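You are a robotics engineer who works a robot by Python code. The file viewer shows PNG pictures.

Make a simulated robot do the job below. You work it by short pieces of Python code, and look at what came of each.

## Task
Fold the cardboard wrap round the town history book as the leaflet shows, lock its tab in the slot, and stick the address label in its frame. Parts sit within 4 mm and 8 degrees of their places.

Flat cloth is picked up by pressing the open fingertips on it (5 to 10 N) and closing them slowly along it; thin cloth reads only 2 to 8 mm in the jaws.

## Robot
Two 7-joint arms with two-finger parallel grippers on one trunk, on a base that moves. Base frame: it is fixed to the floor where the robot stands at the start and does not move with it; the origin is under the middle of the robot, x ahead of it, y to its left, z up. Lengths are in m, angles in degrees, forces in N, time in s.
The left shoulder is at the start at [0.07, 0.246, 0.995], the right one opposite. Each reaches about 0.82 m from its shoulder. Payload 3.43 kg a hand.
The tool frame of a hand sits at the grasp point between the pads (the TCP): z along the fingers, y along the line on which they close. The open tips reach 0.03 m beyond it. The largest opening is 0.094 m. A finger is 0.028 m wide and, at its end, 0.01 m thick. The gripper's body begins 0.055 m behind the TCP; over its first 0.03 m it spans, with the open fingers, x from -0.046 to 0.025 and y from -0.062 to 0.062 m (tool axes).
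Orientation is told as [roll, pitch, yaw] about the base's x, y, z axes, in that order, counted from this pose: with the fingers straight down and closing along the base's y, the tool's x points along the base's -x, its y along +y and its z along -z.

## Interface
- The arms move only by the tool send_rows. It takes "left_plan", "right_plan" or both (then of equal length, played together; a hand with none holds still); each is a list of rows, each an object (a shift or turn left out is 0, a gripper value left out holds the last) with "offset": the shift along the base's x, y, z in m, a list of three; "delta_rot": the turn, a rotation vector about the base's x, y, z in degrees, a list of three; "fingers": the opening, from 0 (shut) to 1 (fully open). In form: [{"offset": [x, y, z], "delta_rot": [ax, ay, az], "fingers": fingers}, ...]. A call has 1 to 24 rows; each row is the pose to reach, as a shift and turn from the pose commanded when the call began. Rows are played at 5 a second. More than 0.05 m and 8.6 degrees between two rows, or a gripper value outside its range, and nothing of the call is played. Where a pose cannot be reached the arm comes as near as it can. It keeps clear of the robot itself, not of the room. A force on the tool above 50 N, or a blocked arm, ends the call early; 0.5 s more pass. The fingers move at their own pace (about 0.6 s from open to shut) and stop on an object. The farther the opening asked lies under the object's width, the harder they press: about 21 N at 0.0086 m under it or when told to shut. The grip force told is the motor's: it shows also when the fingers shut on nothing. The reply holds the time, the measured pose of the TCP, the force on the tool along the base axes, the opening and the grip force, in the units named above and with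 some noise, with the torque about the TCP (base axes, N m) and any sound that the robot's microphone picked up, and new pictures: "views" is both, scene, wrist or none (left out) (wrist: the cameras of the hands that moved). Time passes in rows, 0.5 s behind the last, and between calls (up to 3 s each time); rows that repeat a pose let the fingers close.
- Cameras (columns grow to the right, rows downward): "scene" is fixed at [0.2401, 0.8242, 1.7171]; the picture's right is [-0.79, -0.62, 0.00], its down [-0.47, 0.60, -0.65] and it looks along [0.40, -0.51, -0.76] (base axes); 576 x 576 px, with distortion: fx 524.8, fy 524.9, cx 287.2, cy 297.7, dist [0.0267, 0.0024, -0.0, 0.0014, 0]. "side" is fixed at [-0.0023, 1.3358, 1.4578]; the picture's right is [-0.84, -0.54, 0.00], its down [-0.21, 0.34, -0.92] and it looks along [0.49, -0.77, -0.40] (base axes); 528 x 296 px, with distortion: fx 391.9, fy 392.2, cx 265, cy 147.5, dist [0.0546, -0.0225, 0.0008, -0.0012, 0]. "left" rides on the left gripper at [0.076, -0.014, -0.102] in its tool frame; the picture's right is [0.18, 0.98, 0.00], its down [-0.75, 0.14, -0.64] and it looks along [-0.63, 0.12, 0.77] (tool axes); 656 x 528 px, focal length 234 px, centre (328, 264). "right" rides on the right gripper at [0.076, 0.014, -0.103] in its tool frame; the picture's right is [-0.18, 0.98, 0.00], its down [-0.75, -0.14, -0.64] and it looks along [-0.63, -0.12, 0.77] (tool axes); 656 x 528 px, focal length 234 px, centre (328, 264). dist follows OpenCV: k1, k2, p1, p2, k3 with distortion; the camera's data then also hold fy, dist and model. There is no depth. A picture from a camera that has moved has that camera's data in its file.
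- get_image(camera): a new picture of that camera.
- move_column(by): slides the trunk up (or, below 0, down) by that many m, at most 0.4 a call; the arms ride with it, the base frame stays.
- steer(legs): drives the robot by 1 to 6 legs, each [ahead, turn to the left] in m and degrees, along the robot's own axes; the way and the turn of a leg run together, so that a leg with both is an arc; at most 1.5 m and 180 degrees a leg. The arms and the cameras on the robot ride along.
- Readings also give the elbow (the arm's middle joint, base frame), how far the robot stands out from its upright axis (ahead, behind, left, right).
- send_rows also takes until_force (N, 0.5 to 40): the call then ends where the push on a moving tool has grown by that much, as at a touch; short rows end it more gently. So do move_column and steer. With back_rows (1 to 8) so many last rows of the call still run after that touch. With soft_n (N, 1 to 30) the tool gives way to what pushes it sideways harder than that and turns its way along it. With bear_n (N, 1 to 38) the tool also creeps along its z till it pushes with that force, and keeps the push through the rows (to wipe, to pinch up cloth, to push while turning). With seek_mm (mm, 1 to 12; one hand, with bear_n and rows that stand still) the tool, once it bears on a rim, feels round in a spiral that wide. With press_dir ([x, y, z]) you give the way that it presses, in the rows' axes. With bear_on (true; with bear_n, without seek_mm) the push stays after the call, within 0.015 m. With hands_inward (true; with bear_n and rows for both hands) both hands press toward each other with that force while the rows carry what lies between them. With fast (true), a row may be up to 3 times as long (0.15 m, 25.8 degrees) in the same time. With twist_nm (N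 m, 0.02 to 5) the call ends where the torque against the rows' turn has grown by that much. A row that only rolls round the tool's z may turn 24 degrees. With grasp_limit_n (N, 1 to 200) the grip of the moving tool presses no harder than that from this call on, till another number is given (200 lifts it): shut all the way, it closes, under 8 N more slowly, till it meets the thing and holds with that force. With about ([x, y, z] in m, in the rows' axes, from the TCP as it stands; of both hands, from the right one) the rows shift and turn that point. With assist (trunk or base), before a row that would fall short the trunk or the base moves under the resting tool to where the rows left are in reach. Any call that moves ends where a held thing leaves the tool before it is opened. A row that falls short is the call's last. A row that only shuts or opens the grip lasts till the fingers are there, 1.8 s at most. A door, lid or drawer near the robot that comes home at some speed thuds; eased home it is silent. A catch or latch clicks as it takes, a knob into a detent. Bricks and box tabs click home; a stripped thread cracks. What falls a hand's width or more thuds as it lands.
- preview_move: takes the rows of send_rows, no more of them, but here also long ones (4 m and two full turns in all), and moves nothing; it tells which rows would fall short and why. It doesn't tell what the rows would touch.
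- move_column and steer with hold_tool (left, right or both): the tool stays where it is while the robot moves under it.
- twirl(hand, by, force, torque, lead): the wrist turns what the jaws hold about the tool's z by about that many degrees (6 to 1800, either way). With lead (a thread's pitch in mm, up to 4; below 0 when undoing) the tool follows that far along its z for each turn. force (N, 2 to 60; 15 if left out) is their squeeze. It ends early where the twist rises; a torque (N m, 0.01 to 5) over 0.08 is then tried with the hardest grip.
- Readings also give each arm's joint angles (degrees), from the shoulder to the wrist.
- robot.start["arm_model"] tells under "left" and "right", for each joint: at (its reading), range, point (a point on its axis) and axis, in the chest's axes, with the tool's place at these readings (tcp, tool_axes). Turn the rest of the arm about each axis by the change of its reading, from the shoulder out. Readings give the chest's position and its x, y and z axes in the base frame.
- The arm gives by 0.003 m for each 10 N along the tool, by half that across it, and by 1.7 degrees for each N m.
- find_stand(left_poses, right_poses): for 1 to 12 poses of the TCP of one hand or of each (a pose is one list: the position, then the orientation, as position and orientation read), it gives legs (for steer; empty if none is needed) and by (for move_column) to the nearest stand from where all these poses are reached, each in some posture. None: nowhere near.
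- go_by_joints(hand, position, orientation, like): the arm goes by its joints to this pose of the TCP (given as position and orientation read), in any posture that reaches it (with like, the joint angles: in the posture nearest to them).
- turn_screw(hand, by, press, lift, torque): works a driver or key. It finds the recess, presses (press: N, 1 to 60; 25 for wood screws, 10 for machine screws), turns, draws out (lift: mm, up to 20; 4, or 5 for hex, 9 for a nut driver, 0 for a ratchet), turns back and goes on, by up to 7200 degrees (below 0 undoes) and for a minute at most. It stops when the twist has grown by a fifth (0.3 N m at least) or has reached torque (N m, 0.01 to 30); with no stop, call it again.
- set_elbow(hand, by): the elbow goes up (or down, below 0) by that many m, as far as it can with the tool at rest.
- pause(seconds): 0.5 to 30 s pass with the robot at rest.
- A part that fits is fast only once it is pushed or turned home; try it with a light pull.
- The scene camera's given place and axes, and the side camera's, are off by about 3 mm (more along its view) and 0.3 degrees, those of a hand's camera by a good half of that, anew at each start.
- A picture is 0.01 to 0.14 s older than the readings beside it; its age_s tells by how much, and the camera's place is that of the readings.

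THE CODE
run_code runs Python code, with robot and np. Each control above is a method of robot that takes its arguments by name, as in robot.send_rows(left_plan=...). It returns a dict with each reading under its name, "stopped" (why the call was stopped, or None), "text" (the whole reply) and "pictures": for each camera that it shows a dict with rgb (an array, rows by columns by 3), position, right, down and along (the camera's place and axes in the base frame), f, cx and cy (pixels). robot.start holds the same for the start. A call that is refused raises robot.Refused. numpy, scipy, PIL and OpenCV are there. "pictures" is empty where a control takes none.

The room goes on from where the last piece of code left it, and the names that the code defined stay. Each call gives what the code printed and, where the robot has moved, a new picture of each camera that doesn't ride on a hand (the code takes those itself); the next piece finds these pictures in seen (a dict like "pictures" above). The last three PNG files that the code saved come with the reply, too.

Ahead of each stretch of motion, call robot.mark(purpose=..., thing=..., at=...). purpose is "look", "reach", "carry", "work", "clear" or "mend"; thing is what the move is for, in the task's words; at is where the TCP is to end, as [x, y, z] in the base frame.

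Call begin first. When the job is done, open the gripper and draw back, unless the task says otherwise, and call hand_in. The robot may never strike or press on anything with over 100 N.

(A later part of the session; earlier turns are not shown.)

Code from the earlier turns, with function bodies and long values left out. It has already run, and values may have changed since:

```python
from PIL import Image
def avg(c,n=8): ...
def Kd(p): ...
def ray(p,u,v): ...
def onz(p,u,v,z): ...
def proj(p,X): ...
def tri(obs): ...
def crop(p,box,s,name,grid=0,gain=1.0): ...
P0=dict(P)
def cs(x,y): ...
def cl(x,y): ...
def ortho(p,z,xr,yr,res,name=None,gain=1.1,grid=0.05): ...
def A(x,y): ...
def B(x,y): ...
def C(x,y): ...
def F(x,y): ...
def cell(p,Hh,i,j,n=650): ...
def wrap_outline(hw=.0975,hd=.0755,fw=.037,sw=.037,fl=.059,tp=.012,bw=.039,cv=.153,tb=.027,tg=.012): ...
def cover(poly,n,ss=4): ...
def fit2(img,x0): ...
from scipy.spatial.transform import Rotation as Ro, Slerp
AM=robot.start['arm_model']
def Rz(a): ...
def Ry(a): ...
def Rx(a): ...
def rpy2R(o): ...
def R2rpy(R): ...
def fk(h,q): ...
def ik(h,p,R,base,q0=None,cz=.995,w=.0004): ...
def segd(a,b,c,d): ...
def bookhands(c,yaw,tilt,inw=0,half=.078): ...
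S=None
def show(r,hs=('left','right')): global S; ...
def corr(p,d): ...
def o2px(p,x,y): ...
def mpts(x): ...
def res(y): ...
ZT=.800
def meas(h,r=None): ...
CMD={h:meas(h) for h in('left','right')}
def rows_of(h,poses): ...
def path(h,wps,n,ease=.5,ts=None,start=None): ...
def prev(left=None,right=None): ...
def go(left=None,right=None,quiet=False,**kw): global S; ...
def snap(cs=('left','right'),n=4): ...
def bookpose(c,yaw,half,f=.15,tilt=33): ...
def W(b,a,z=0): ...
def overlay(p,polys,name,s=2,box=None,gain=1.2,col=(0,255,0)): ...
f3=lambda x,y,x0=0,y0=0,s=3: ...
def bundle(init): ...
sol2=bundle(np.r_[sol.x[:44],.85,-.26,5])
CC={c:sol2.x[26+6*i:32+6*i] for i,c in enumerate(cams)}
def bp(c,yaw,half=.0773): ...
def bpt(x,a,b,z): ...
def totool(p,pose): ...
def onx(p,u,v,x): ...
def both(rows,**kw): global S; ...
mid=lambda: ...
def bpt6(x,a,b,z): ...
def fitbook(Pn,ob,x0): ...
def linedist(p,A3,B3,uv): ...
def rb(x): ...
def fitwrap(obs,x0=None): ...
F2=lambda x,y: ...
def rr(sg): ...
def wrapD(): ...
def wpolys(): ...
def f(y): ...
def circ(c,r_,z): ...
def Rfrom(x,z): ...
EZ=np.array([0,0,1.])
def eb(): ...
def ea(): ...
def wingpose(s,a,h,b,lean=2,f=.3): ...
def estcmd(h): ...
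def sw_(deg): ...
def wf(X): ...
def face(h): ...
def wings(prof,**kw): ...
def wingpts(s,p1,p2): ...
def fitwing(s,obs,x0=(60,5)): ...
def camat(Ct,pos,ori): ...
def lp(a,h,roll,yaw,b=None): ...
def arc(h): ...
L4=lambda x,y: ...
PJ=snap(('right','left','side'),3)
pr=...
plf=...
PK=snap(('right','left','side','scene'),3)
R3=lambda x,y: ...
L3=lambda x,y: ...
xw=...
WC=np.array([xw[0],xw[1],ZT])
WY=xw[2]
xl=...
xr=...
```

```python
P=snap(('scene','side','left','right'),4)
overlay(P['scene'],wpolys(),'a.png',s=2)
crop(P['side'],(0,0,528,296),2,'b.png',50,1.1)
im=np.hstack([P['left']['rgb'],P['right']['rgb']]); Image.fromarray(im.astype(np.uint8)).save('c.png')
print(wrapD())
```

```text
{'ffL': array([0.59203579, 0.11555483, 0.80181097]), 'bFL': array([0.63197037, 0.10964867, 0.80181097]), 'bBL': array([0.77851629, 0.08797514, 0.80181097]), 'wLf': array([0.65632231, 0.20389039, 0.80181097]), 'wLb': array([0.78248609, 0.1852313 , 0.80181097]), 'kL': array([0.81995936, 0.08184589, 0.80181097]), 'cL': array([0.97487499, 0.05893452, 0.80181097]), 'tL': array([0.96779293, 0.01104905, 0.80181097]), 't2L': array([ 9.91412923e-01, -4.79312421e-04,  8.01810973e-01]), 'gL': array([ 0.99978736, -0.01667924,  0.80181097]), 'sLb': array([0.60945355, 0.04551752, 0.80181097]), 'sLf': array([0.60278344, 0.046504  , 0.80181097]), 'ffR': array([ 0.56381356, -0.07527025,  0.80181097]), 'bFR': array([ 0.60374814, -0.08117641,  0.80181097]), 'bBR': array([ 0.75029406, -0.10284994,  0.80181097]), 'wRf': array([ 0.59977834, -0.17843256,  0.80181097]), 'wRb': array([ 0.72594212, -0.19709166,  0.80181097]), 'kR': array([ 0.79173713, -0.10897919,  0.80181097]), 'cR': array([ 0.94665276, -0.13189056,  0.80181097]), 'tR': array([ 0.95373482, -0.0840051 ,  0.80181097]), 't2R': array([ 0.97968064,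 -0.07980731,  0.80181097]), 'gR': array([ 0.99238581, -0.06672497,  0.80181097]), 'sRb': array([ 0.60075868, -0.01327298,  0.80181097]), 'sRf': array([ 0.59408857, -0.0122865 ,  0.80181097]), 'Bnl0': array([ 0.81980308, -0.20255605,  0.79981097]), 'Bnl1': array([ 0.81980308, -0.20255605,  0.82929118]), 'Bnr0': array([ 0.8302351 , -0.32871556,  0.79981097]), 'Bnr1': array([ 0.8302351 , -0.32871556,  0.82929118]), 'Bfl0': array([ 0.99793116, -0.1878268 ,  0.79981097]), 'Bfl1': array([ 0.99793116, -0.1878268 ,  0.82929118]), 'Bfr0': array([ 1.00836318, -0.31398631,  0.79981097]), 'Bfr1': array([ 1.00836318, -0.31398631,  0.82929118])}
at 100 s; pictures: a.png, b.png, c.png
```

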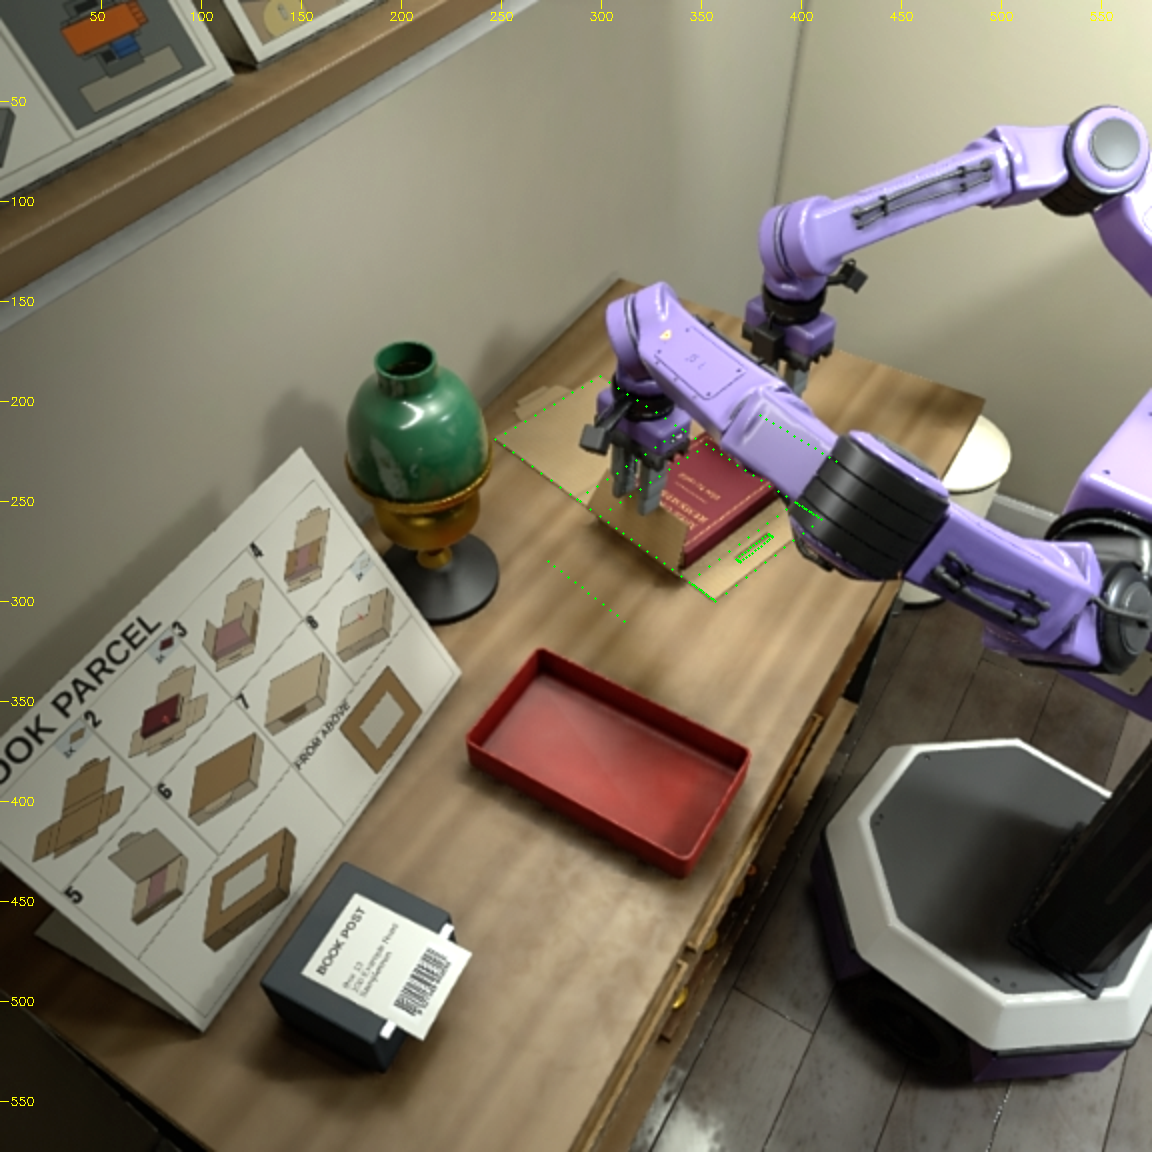

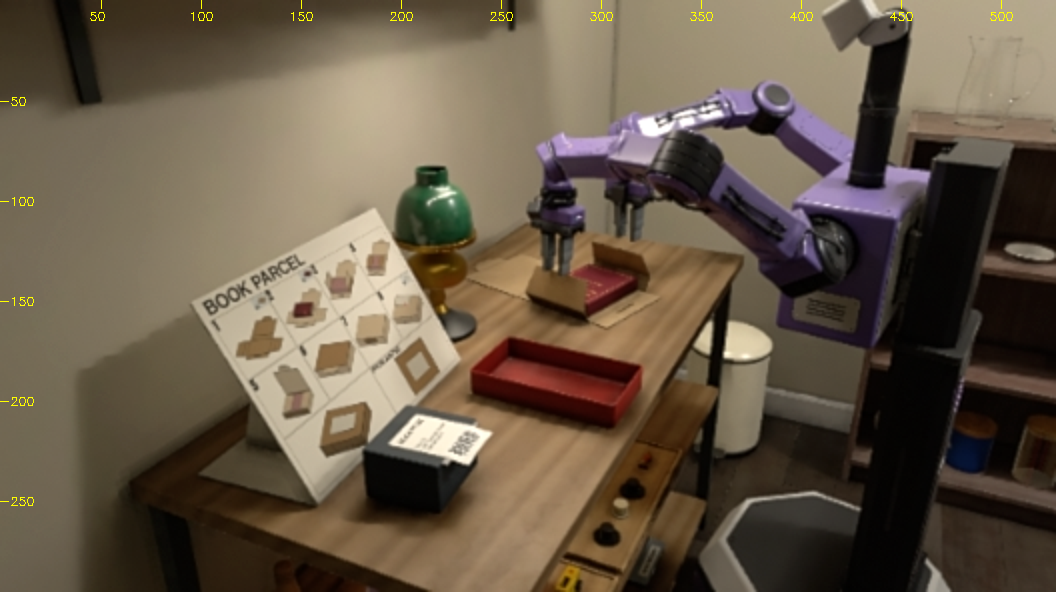

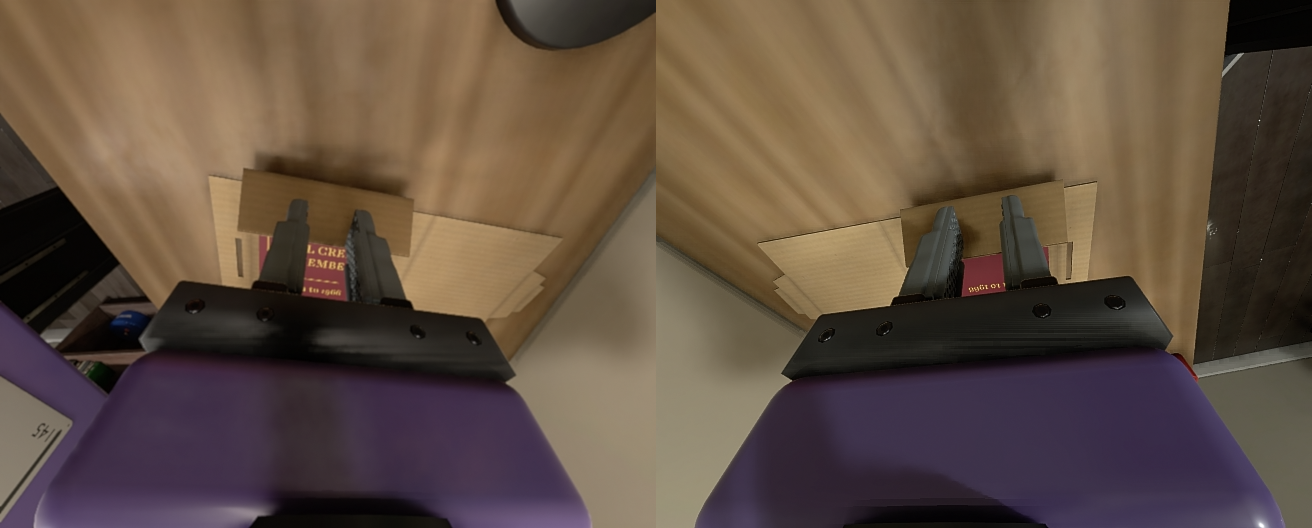

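```python
for h in('left','right'): print(h,np.array(AM[h]['range']).round(0).tolist(),S[h+'_joint angles'],S[h+'_elbow'] if h+'_elbow' in S else '')
print([k for k in S.keys()])
print(S['text'])
print(sol2.x[:26].round(4))
```

```text
left [[-66.0, 170.0], [-23.0, 147.0], [-147.0, 147.0], [2.0, 144.0], [-164.0, 164.0], [-164.0, 164.0], [-172.0, 172.0]] [146.8, 41.6, 32.2, 95.1, -25.1, -93.3, -40.3] [0.4121, 0.255, 1.1687]
right [[-66.0, 170.0], [-23.0, 147.0], [-147.0, 147.0], [2.0, 144.0], [-164.0, 164.0], [-164.0, 164.0], [-172.0, 172.0]] [124.5, -0.5, 66.4, 72.1, -19.0, -100.7, 9.7] [0.4826, -0.3891, 1.1493]
['stopped', 'text', 't', 'left_position', 'left_orientation', 'left_ft_force', 'left_moment', 'left_finger_gap', 'left_gripper_force', 'left_joint angles', 'left_elbow', 'right_position', 'right_orientation', 'right_ft_force', 'right_moment', 'right_finger_gap', 'right_gripper_force', 'right_joint angles', 'right_elbow', "left joints allow a turn about the tool's z of", "right joints allow a turn about the tool's z of", 'trunk travel left (down, up)', 'robot x, y, heading', 'stands out', 'chest position', 'chest axes', 'pictures']
t: 100.0
left_position: [0.7075, 0.1173, 0.9238]
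left_orientation: [-0.3, 1.7, -98.7]
left_ft_force: [-0.6, -0.1, 0.1]
left_moment: [-0.02, 0.0, -0.04]
left_finger_gap: 0.0278
left_gripper_force: 0.1
left_joint angles: [146.8, 41.6, 32.2, 95.1, -25.1, -93.3, -40.3]
left_elbow: [0.4121, 0.255, 1.1687]
right_position: [0.6691, -0.1185, 0.9296]
right_orientation: [0.3, 1.9, 81.2]
right_ft_force: [-0.7, 0.1, -0.8]
right_moment: [0.0, 0.02, 0.03]
right_finger_gap: 0.028
right_gripper_force: 0.1
right_joint angles: [124.5, -0.5, 66.4, 72.1, -19.0, -100.7, 9.7]
right_elbow: [0.4826, -0.3891, 1.1493]
left joints allow a turn about the tool's z of: [180.0, -270.0]
right joints allow a turn about the tool's z of: [120.0, -230.0]
trunk travel left (down, up): [-0.575, 0.265]
robot x, y, heading: [0.1752, -0.1655, -2.5]
stands out: [0.578, 0.272, 0.507, 0.31]
chest position: [0.1772, -0.1605, 0.9944]
chest axes: [[0.9992, -0.0408, -0.0004], [0.0408, 0.9992, -0.0003], [0.0004, 0.0003, 1.0]]
[ 6.99800e-01  3.00000e-04 -1.30867e+01  8.01800e-01  9.65000e-02
  7.41000e-02  4.04000e-02  3.70000e-02  5.98000e-02  1.03000e-02
  4.19000e-02  1.56600e-01  4.80000e-02  4.01000e-02  2.51000e-02
  2.53000e-02  1.07000e-02  2.97000e-02  1.29000e-02  1.96000e-02
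  9.14100e-01 -2.58300e-01  4.72700e+00  1.78700e-01  1.26600e-01
  2.95000e-02]
at 100 s; pictures: none, as the robot has not moved
```

```python
BASE=np.array(S['robot x, y, heading'])
def Wn(c,y): return lambda b,a,h=0: np.array([c[0],c[1],.8])+Rz(y)@[b,a,h]
def Rt(yaw,tilt,cam=1):
    """closing along a; cam=+1 camera on far side; tilt>0 top leans toward robot"""
    b=Rz(yaw)@[1,0,0]; t=np.radians(tilt); return Rfrom(cam*b,-EZ*np.cos(t)+b*np.sin(t))
def chk(h,seq,q0=None,base=None):
    q=q0 if q0 is not None else S[h+'_joint angles']
    for nm,p,R in seq:
        q,e,pts=ik(h,p,R,BASE if base is None else base,q)
        print(h,nm,'err %.4f'%e,'q',q.round(0),'elbow',pts[3].round(2),'wrist',pts[5].round(2))
    return q
yw=0; w=Wn((.543,.013),yw)
seq=[]
for t in(0,30,60):
    R=Rt(yw,t); seq.append((f'tongue{t}',w(.299,0,0)-R@[-.014,0,.03],R))
seq.append(('back0',w(.299,0,0)-Rt(yw,0)@[-.014,0,.03],Rt(yw,0)))
for th in(20,40,60,80,100):
    R=Rt(yw,th*.85); sh=.1*th/100
    seq.append((f'lift{th}',w(.0741+sh+.2236*np.cos(np.radians(th+3)),0,.2236*np.sin(np.radians(th+3)))-R@[0,0,.03],R))
chk('left',seq)
for cam in(1,-1):
    seq=[]
    for t,b,h in((20,-.11,-.012),(20,-.1,.02),(20,-.06,.03),(30,-.06,.03)):
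        R=Rt(yw,t,cam); seq.append((f'front{t}',w(b,0,h)-R@[cam*.014,0,.03],R))
    R=Rt(yw,50,cam); seq.append(('flap',w(.1-.045,0,.037)-R@[-cam*.014,0,.03],R))
    chk('right',seq)
crop(P['scene'],(280,190,420,310),7,'a.png',10,1.2)
overlay(P['left'],wpolys(),'b.png',s=3,box=(190,140,580,340))
overlay(P['right'],wpolys(),'c.png',s=3,box=(80,150,470,340))
```

```text
left tongue0 err 0.0000 q [ 105.   15.   55.   42.  -27.  -98. -128.] elbow [0.54 0.12 1.05] wrist [0.86 0.01 1.02]
left tongue30 err 0.0000 q [ 117.   35.   52.   88.  -76.  -60. -107.] elbow [0.49 0.21 1.09] wrist [0.74 0.01 1.  ]
left tongue60 err 0.0000 q [ 111.   46.   53.  108. -136.  -61.  -65.] elbow [0.47 0.26 1.06] wrist [0.66 0.01 0.92]
left back0 err 0.0000 q [  98.   18.   75.   42.  -42. -106. -122.] elbow [0.54 0.13 1.03] wrist [0.86 0.01 1.02]
left lift20 err 0.0000 q [ 109.   34.   77.   73.  -56.  -96. -110.] elbow [0.5  0.21 1.07] wrist [0.78 0.01 1.1 ]
left lift40 err 0.0000 q [ 116.   45.   79.   95.  -72.  -90. -100.] elbow [0.47 0.25 1.09] wrist [0.7  0.01 1.13]
left lift60 err 0.0000 q [120.  56.  81. 115. -88. -88. -88.] elbow [0.43 0.29 1.08] wrist [0.61 0.01 1.14]
left lift80 err 0.0000 q [ 121.   65.   82.  136. -106.  -90.  -74.] elbow [0.4  0.32 1.07] wrist [0.52 0.01 1.1 ]
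left lift100 err 0.0502 q [  68.   54.  126.  142. -125. -119.  -71.] elbow [0.45 0.29 0.94] wrist [ 0.49 -0.02  1.06]
right front20 err 0.0062 q [  87.  -21.   90.  103.  -66. -125.  -16.] elbow [ 0.5  -0.29  0.98] wrist [0.35 0.01 0.99]
right front20 err 0.0018 q [ 105.  -21.   90.  101.  -58. -112.  -24.] elbow [ 0.49 -0.29  1.06] wrist [0.36 0.01 1.02]
right front20 err 0.0000 q [ 103.  -19.   90.   97.  -59. -113.  -30.] elbow [ 0.5  -0.31  1.06] wrist [0.39 0.01 1.03]
right front30 err 0.0006 q [ 100.  -21.   90.  101.  -65. -123.  -20.] elbow [ 0.5  -0.29  1.04] wrist [0.36 0.01 1.01]
right flap err 0.0000 q [ 101.  -17.   84.   93.  -88. -118.  -32.] elbow [ 0.5  -0.31  1.04] wrist [0.44 0.01 0.99]
right front20 err 0.0062 q [  87.  -21.   90.  103.  -66. -125.  164.] elbow [ 0.5  -0.29  0.98] wrist [0.35 0.01 0.99]
right front20 err 0.0019 q [ 105.  -21.   90.  101.  -58. -112.  156.] elbow [ 0.49 -0.29  1.06] wrist [0.36 0.01 1.02]
right front20 err 0.0000 q [ 103.  -19.   90.   97.  -59. -113.  150.] elbow [ 0.5  -0.31  1.06] wrist [0.39 0.01 1.03]
right front30 err 0.0007 q [ 100.  -21.   90.  101.  -65. -123.  160.] elbow [ 0.5  -0.29  1.04] wrist [0.36 0.01 1.01]
right flap err 0.0000 q [ 101.  -17.   84.   93.  -88. -118.  148.] elbow [ 0.5  -0.31  1.04] wrist [0.44 0.01 0.99]
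at 100 s; pictures: a.png, b.png, c.png
```

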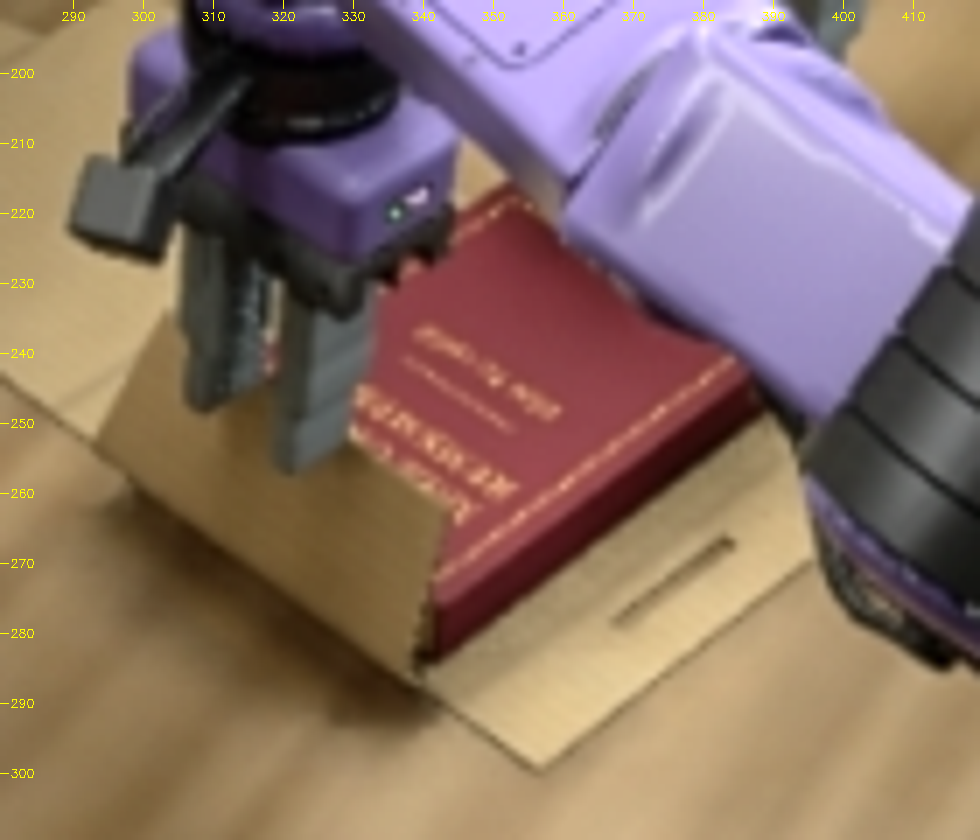

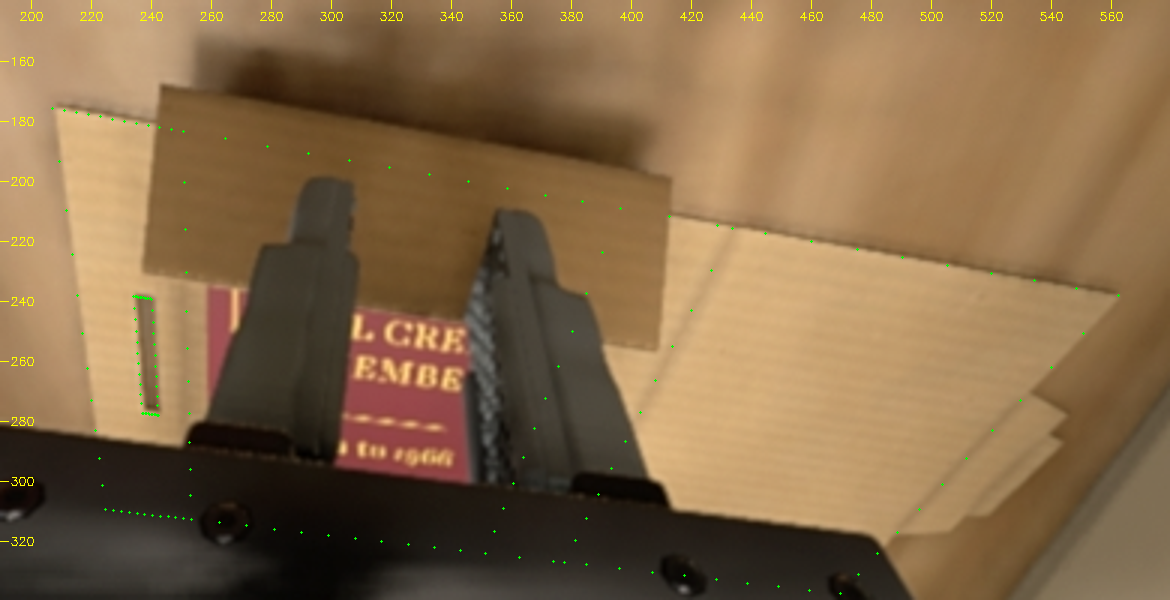

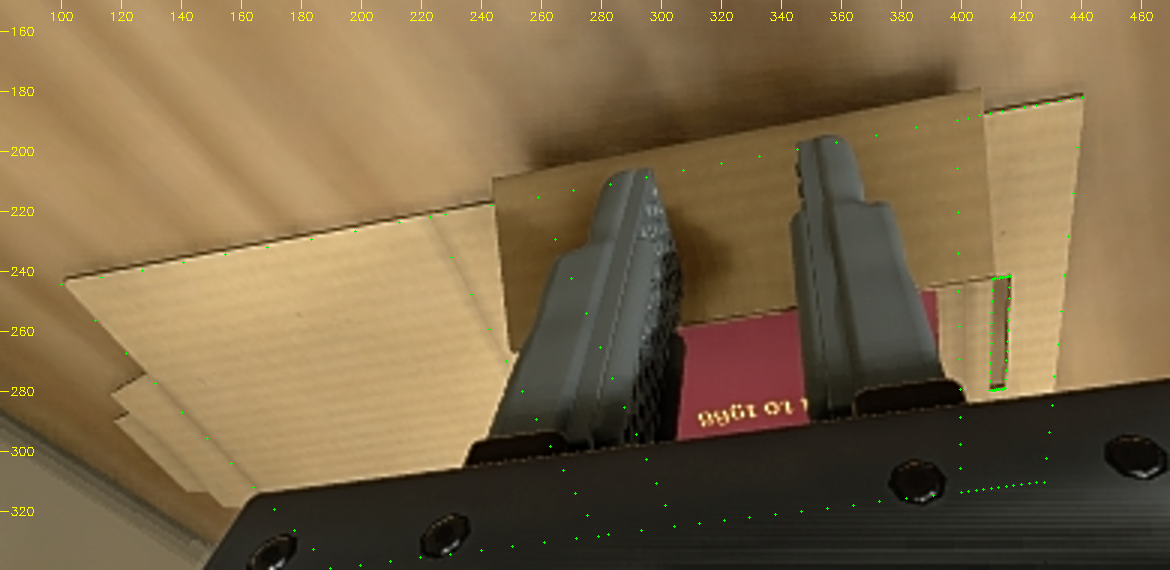

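```python
for c,uv in (('left',(f3(161,85,190,140),f3(671,178,190,140))),('right',(f3(982,88,80,150),f3(492,179,80,150)))):
    print(c,[wf(onz(P[c],*q,.832)) for q in uv])
print('scene wall foot',wf(onz(P['scene'],*f3(415,675,280,190,7),.802)),wf(onz(P['scene'],*f3(132,490,280,190,7),.802)),'corner',wf(onz(P['scene'],*f3(541,770,280,190,7),.802)))
print('book spine L cam',[wf(onz(P['left'],*f3(*q,190,140),.833)) for q in((207,290),(207,420))],'R cam',[wf(onz(P['right'],*f3(*q,80,150),.833)) for q in((936,293),(938,400))])
print('book back',wf(onz(P['left'],*f3(466,400,190,140),.833)))
yw=4; w=Wn((.545,-.035),yw)
for t in(12,20,28):
    R=Rt(yw,t,1); Rm=Rfrom(-(Rz(yw)@[1,0,0])*0+Rz(-45)@[1,0,0],-EZ)
    pl=[(w(-.02,-.12,.12),Rm,.5),(w(-.125,0,.05)-R@[.014,0,.03],R,.5),(w(-.125,0,-.012)-R@[.014,0,.03],R,.5),(w(-.1,0,.02)-R@[.014,0,.03],R,.5),(w(-.06,0,.03)-R@[.014,0,.03],R,.5)]
    print(t); prev(right=pl); chk('right',[('',p,R_) for p,R_,f in pl[2:3]])
```

```text
left [array([-0.0717,  0.1201,  0.032 ]), array([0.0737, 0.1201, 0.032 ])]
right [array([-0.0744, -0.1171,  0.032 ]), array([ 0.0732, -0.1176,  0.032 ])]
scene wall foot [-0.0561  0.0953  0.002 ] [0.0713 0.1033 0.002 ] corner [-0.1129  0.096   0.002 ]
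book spine L cam [array([-0.0593,  0.0579,  0.033 ]), array([-0.0593,  0.0007,  0.033 ])] R cam [array([-0.0595, -0.0496,  0.033 ]), array([-0.0589,  0.0009,  0.033 ])]
book back [0.0335 0.0273 0.033 ]
12
preview: every row is in reach
right  err 0.0000 q [109. -11.  85. 115. -58. -96. -32.] elbow [ 0.5  -0.34  1.08] wrist [ 0.36 -0.05  1.  ]
20
preview: right hand would fall short: row 2, 3, 4 (row 2: the arm would meet the robot's body; short by 0.029 m and 9.0 degrees; another posture of the arm reaches the last pose; with assist the robot looks for a place from which the rows are in reach)
right  err 0.0000 q [113. -14.  84. 117. -63. -97. -25.] elbow [ 0.49 -0.32  1.1 ] wrist [ 0.33 -0.05  0.99]
28
preview: right hand would fall short: row 2, 3, 4 (row 2: the arm would meet the robot's body; short by 0.049 m and 15.0 degrees; another posture of the arm reaches the last pose; with assist the robot looks for a place from which the rows are in reach)
right  err 0.0000 q [117. -18.  83. 119. -66. -99. -18.] elbow [ 0.48 -0.31  1.11] wrist [ 0.31 -0.05  0.98]
at 100 s; pictures: scene, side
```

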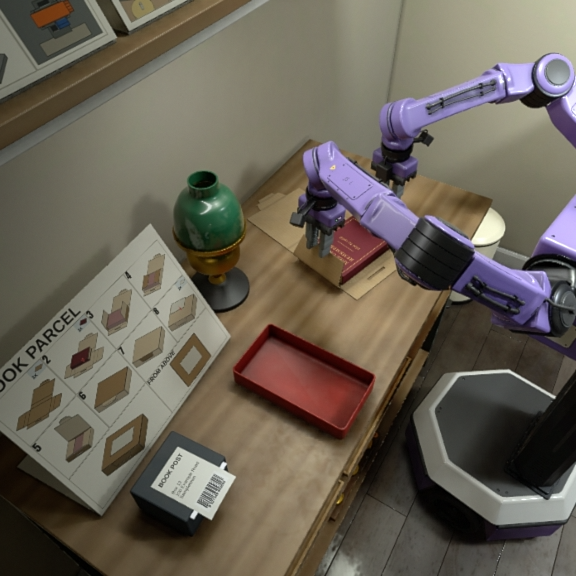

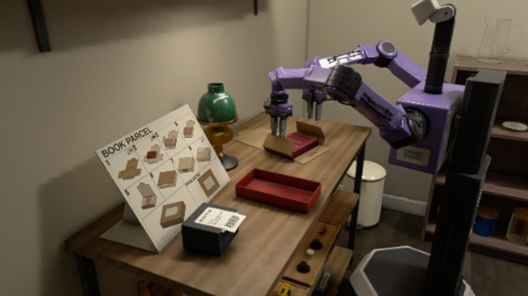

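```python
def hook(w,yaw,s,b,h,f=.04):
    R=Rt(yaw,0,1); return (w(b,s*.112,h)-R@[-.014,0,.03],R,f)
w0=Wn(WC,WY)
pl={}
for h,s in(('left',1),('right',-1)):
    Rm=Rfrom(Rz(s*28)@eb(),-EZ)
    wps=[(W(.03,s*.118,.135),Rm,.04),hook(w0,WY,s,.078,.098),hook(w0,WY,s,.084,.05),hook(w0,WY,s,.080,.011)]
    pl[h]=path(h,wps,20,ease=.3,ts=[.46,.7,.85,1])
    print(h,[round(float(np.degrees(Ro.from_matrix(pl[h][i+1][1]@pl[h][i][1].T).magnitude())),1) for i in range(19)])
    print([tuple(wf(p+R@[-.014,0,.03])[[0,2]].round(3)) for p,R,f in pl[h][9:]])
prev(**pl)
# lamp clearance
for p,R,f in pl['left']:
    c=p+R@[.076,-.014,-.102]; print(round(float(np.hypot(c[0]-.862,c[1]-.289)),3),end=' ')
```

```text
left [5.5, 6.0, 6.4, 6.8, 7.1, 7.3, 7.5, 7.6, 7.0, 6.7, 6.6, 6.5, 3.4, 0.0, 0.0, 0.0, 0.0, 0.0, 0.0]
[(np.float64(0.024), np.float64(0.105)), (np.float64(0.041), np.float64(0.104)), (np.float64(0.06), np.float64(0.102)), (np.float64(0.074), np.float64(0.1)), (np.float64(0.08), np.float64(0.094)), (np.float64(0.082), np.float64(0.077)), (np.float64(0.084), np.float64(0.057)), (np.float64(0.084), np.float64(0.042)), (np.float64(0.083), np.float64(0.03)), (np.float64(0.082), np.float64(0.02)), (np.float64(0.08), np.float64(0.011))]
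right [5.6, 6.1, 6.5, 6.9, 7.2, 7.4, 7.6, 7.7, 7.0, 6.7, 6.6, 6.5, 3.4, 0.0, 0.0, 0.0, 0.0, 0.0, 0.0]
[(np.float64(0.025), np.float64(0.105)), (np.float64(0.042), np.float64(0.104)), (np.float64(0.06), np.float64(0.102)), (np.float64(0.074), np.float64(0.1)), (np.float64(0.08), np.float64(0.094)), (np.float64(0.082), np.float64(0.077)), (np.float64(0.084), np.float64(0.057)), (np.float64(0.084), np.float64(0.042)), (np.float64(0.083), np.float64(0.03)), (np.float64(0.082), np.float64(0.02)), (np.float64(0.08), np.float64(0.011))]
preview: every row is in reach
0.179 0.172 0.166 0.159 0.153 0.148 0.144 0.143 0.145 0.149 0.156 0.168 0.18 0.186 0.187 0.187 0.187 0.187 0.187 0.186
at 100 s; pictures: scene, side
```

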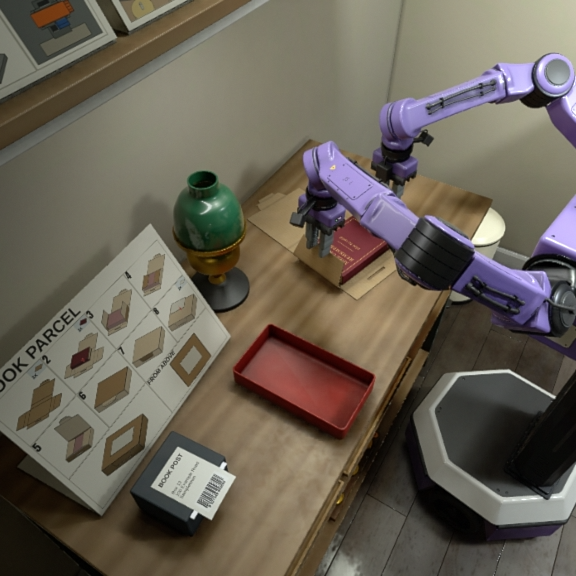

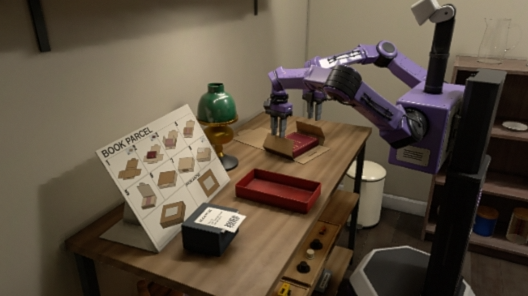

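```python
robot.mark(purpose='reach',thing='cardboard wrap',at=[float(v) for v in pl['left'][-1][0]])
r=go(**pl)
P=snap(('scene','left','right'),3)
print(face('left'),face('right'))
overlay(P['left'],wpolys(),'b.png',s=2,box=(60,0,656,340))
overlay(P['right'],wpolys(),'c.png',s=2,box=(0,0,596,340))
```

```text
t 104.4 stopped: None base [0.1752, -0.1655, -2.5] chest z 0.9982
left [0.7996, 0.0999, 0.8412] [-0.2, 0.0, 171.6] F [-0.5, -0.5, 0.0] M [-0.01, 0.01, 0.03] gap 0.0037 0.1 q [113.1, 37.8, 57.3, 70.7, -37.9, -95.8, -131.4]
right [0.7685, -0.1218, 0.8393] [-0.4, -0.2, 171.8] F [0.9, 0.7, -1.2] M [-0.01, 0.04, 0.03] gap 0.0042 0.0 q [96.1, -8.9, 84.0, 40.9, -45.3, -109.3, -89.5]
  > left joints allow a turn about the tool's z of: [50.0, -350.0]
  > right joints allow a turn about the tool's z of: [280.0, -90.0]
[0.0792 0.1114 0.0112] [ 0.0807 -0.1124  0.0093]
at 104 s; pictures: scene, side, b.png, c.png
```

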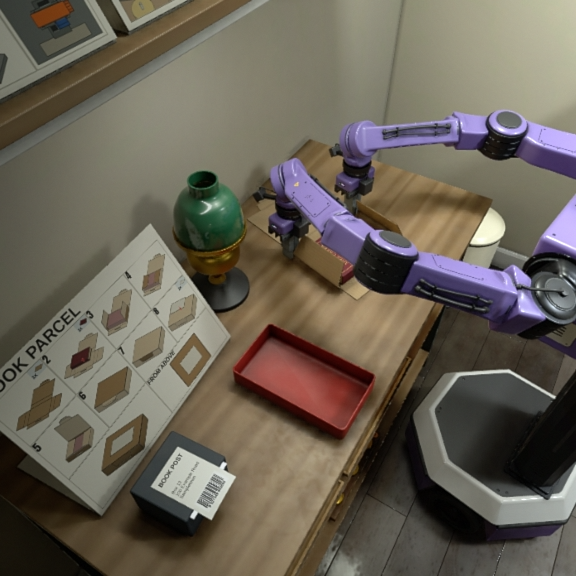

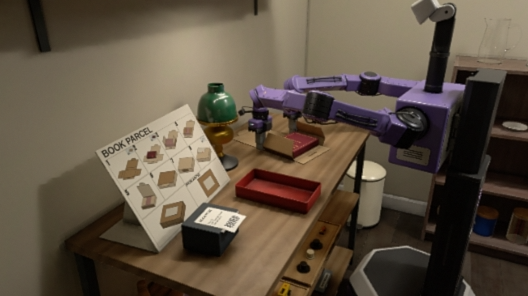

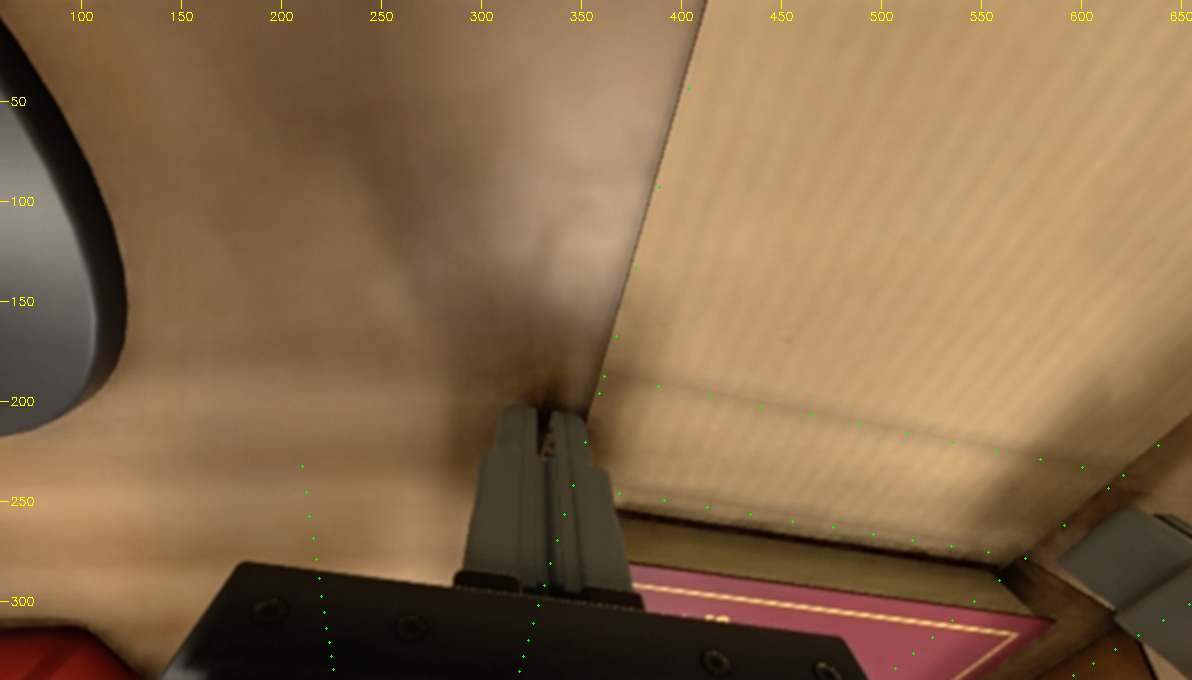

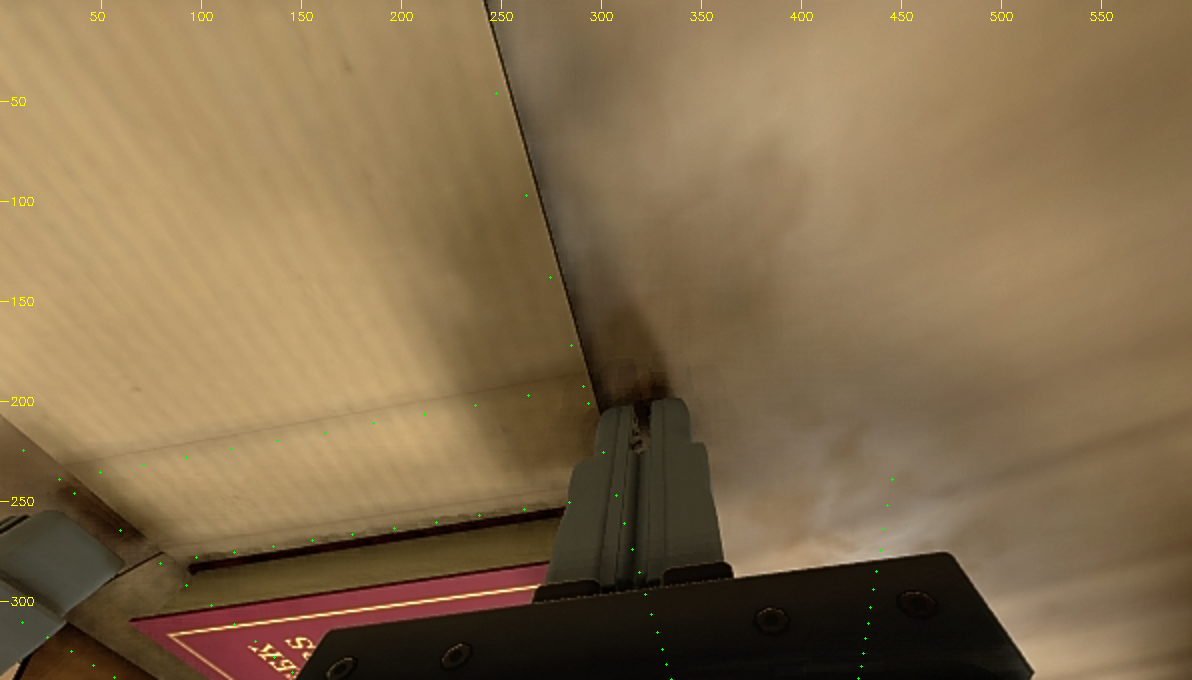

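```python
c0=WC[:2].copy(); c1=np.array([.547,-.022]); y0,y1=WY,4.0
n=15; pl={'left':[],'right':[]}
for i in range(1,n+1):
    u=i/n; u=.3*u+.7*(3*u*u-2*u**3)
    c=np.array([c0[0]+(c1[0]-c0[0])*u, c0[1]+(c1[1]-c0[1])*(.2*u+.8*u*u)]); y=y0+(y1-y0)*u
    for h,s in(('left',1),('right',-1)):
        pl[h].append(hook(Wn(c,y),y,s,.0735+.0065*max(0,1-i/2),.011))
prev(**pl)
robot.mark(purpose='work',thing='cardboard wrap',at=[float(v) for v in pl['left'][-1][0]])
r=go(**pl)
WC=np.array([c1[0],c1[1],.8]); WY=y1
P=snap(('scene','left','right'),4)
print(face('left'),face('right'))
overlay(P['left'],wpolys(),'b.png',s=2,box=(60,0,656,340))
overlay(P['right'],wpolys(),'c.png',s=2,box=(0,0,596,340))
overlay(P['scene'],wpolys(),'a.png',s=4,box=(270,180,510,380))
```

```text
preview: every row is in reach
t 108.0 stopped: None base [0.1752, -0.1655, -2.5] chest z 0.994
left [0.6272, 0.0958, 0.8414] [-0.1, 0.2, -175.9] F [1.7, 0.8, 0.2] M [0.02, -0.02, -0.01] gap 0.0037 0.0 q [134.5, 63.5, 46.8, 118.8, -46.2, -95.4, -98.0]
right [0.6437, -0.1278, 0.839] [-0.2, 0.1, -175.8] F [0.2, 0.1, 0.5] M [-0.01, -0.03, 0.01] gap 0.0043 0.0 q [101.2, 9.8, 83.4, 87.0, -46.3, -103.4, -78.0]
  > left joints allow a turn about the tool's z of: [80.0, -360.0]
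  > right joints allow a turn about the tool's z of: [250.0, -130.0]
[0.0743 0.1119 0.0114] [ 0.0751 -0.1122  0.009 ]
at 108 s; pictures: scene, side, b.png, c.png, a.png
```

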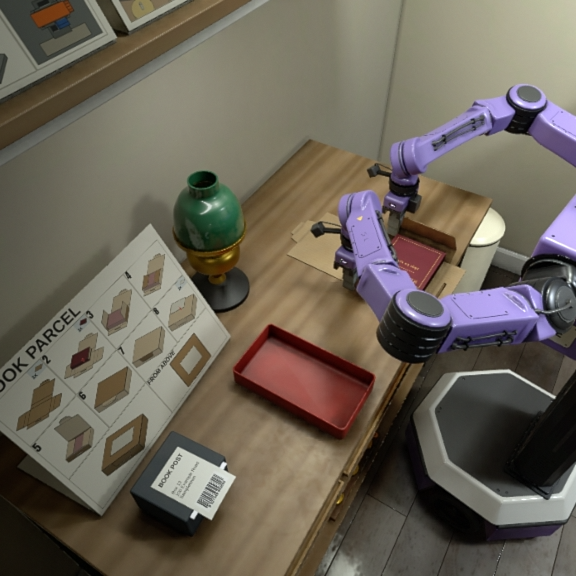

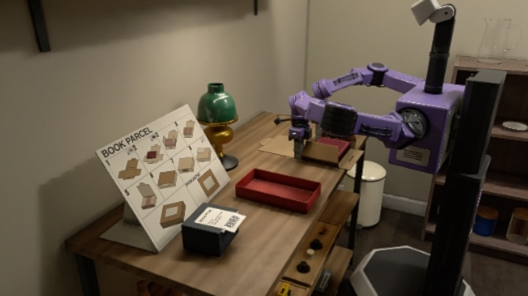

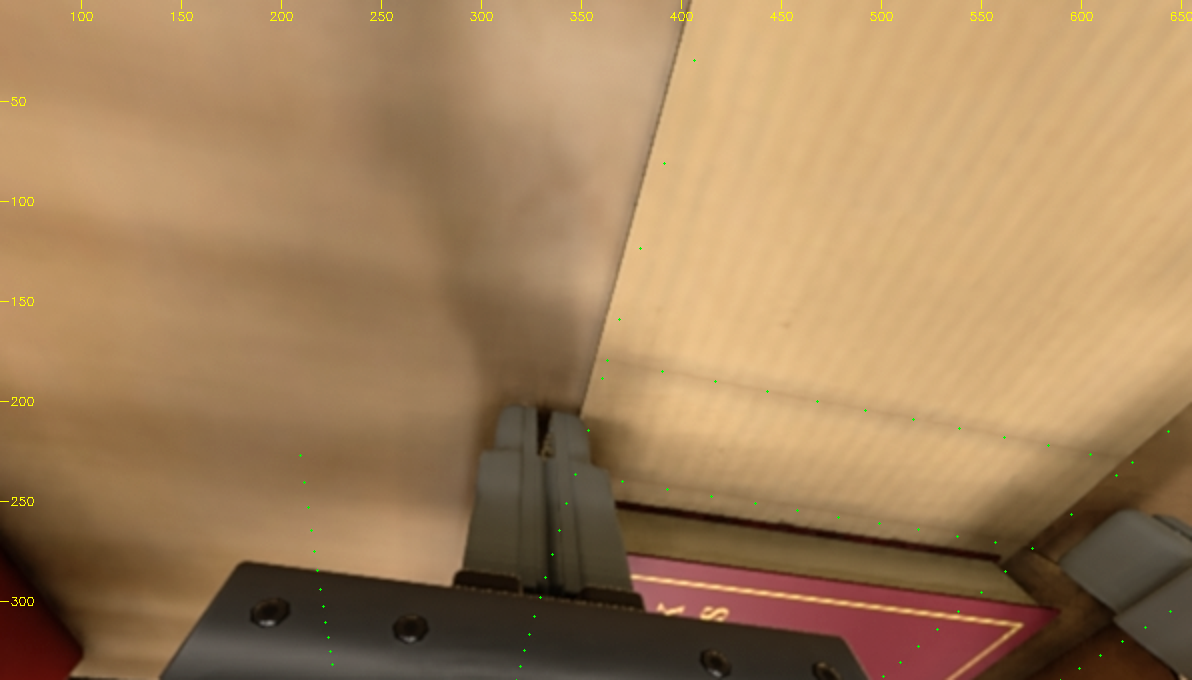

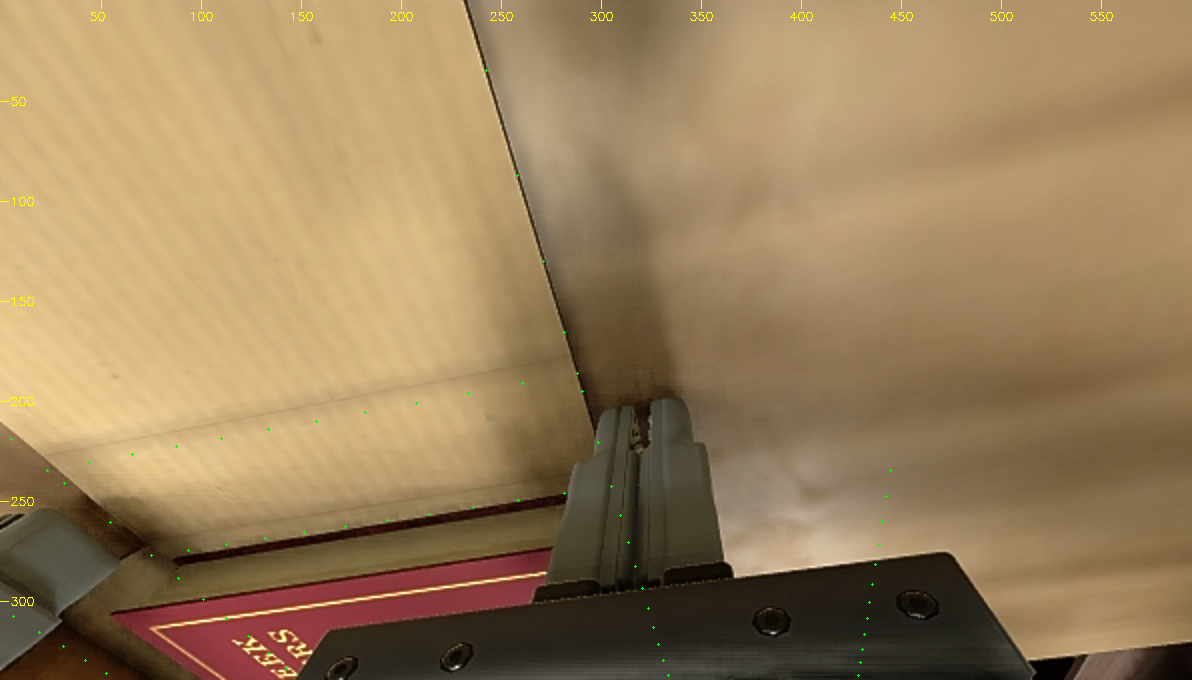

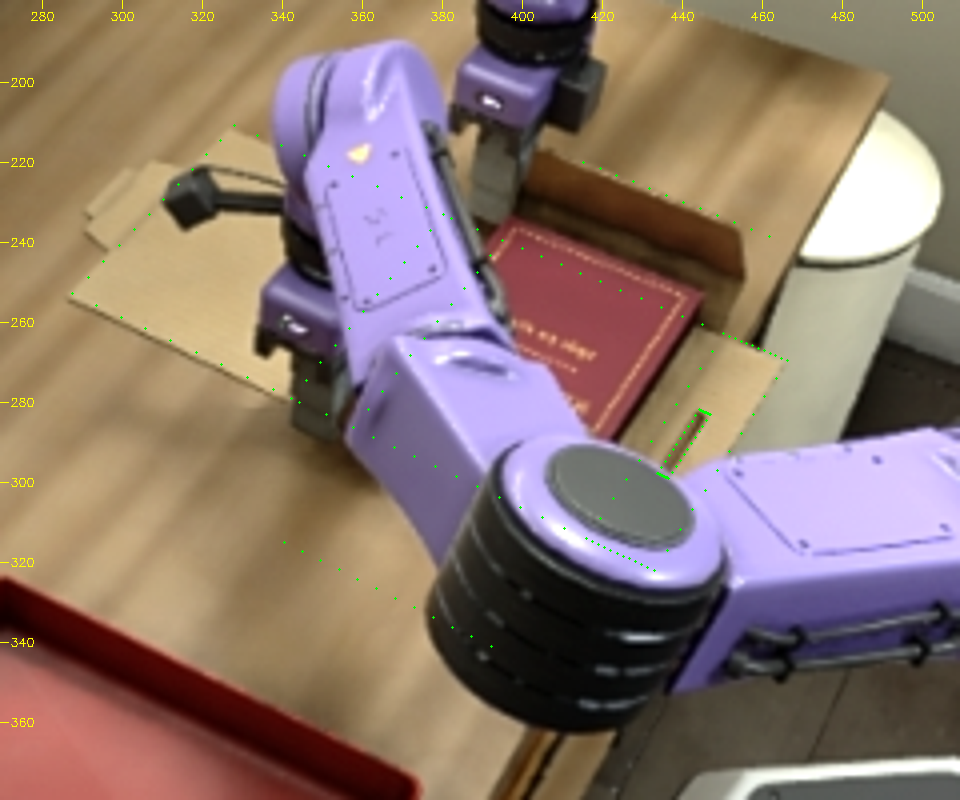

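```python
def lead(b,a,h,tilt=0,f=None,side=-1):
    """pose from the tip edge: side=-1 near edge (toward robot), +1 far edge"""
    R=Rt(WY,tilt,1); return (W(b,a,h)-R@[side*.014,0,.03],R,f)
pl={}
pl['left']=path('left',[lead(.11,.10,.035,0,.3),lead(.24,.025,.05,0,.7),lead(.299,.002,.022,0,.7)],16,ease=.5,ts=[.25,.7,1])
pl['right']=path('right',[lead(.084,-.125,.05,0,.04),lead(.06,-.14,.105,2,.04),lead(-.06,-.085,.115,8,1),lead(-.148,-.01,.075,12,1),lead(-.149,0,.035,12,1)],16,ease=.4,ts=[.17,.33,.6,.85,1])
for p,R,f in pl['right']: print(wf(p+R@[0,0,.03]).round(3),f,end='; ')
prev(**pl)
```

```text
[ 0.093 -0.115  0.019] 0.04; [ 0.097 -0.119  0.03 ] 0.04; [ 0.098 -0.123  0.044] 0.04; [ 0.096 -0.13   0.065] 0.04; [ 0.084 -0.138  0.094] 0.04; [ 0.069 -0.139  0.107] 1; [ 0.04  -0.129  0.112] 1; [ 0.002 -0.111  0.115] 1; [-0.036 -0.091  0.117] 1; [-0.067 -0.071  0.115] 1; [-0.1   -0.045  0.105] 1; [-0.125 -0.022  0.091] 1; [-0.134 -0.01   0.078] 1; [-0.135 -0.004  0.064] 1; [-0.135 -0.001  0.05 ] 1; [-0.135  0.     0.038] 1; preview: every row is in reach
at 108 s; pictures: scene, side
```

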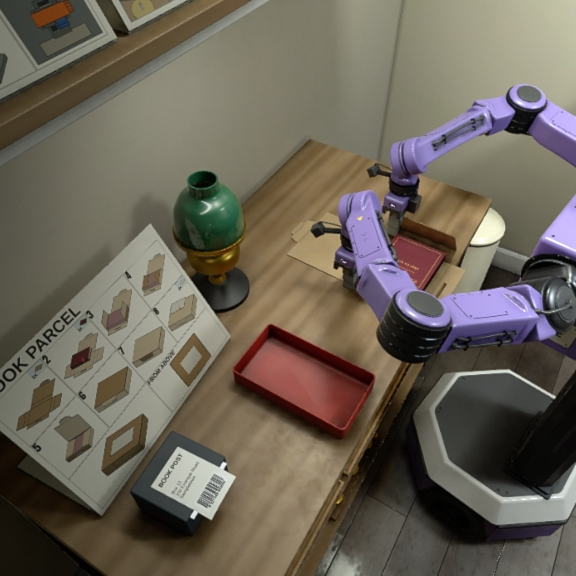

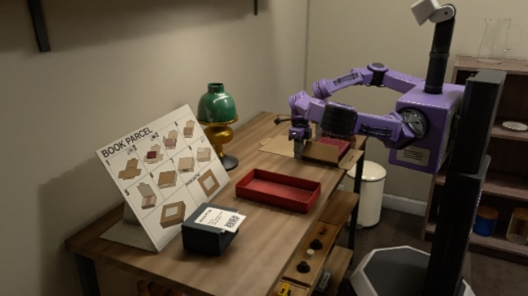

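```python
robot.mark(purpose='reach',thing='tab of the wrap',at=[float(v) for v in pl['left'][-1][0]])
r=go(**pl)
P=snap(('scene','left','right'),5)
print(face('left'),face('right'))
def tabpolys():
    D=wrapD(); g=lambda b,a:W(b,a,.002)
    return [[D['tL'],D['t2L'],g(.2977,.0253),D['gL'],D['gR'],g(.2977,-.0253),D['t2R'],D['tR']]]
crop(P['left'],(200,130,480,310),4,'a.png',10,1.1)
overlay(P['left'],wpolys()+tabpolys(),'b.png',s=2,box=(60,60,600,340))
overlay(P['right'],wpolys(),'c.png',s=2,box=(0,0,656,340))
```

```text
t 111.9 stopped: None base [0.1752, -0.1655, -2.5] chest z 0.9949
left [0.8583, 0.0007, 0.8529] [-0.1, 0.1, -175.9] F [-0.1, 0.8, -0.3] M [-0.02, 0.01, 0.01] gap 0.0658 0.1 q [105.6, 12.7, 58.0, 39.4, -26.7, -102.3, -120.8]
right [0.4065, -0.0318, 0.8663] [-0.3, 12.2, -175.8] F [-0.3, 1.5, 0.4] M [0.02, -0.02, -0.01] gap 0.0941 0.1 q [123.2, -10.3, 87.5, 111.9, -47.0, -89.6, -40.1]
  > left joints allow a turn about the tool's z of: [60.0, -310.0]
  > right joints allow a turn about the tool's z of: [120.0, -100.0]
[0.2982 0.001  0.0229] [-0.1482  0.0002  0.034 ]
at 112 s; pictures: scene, side, a.png, b.png, c.png
```

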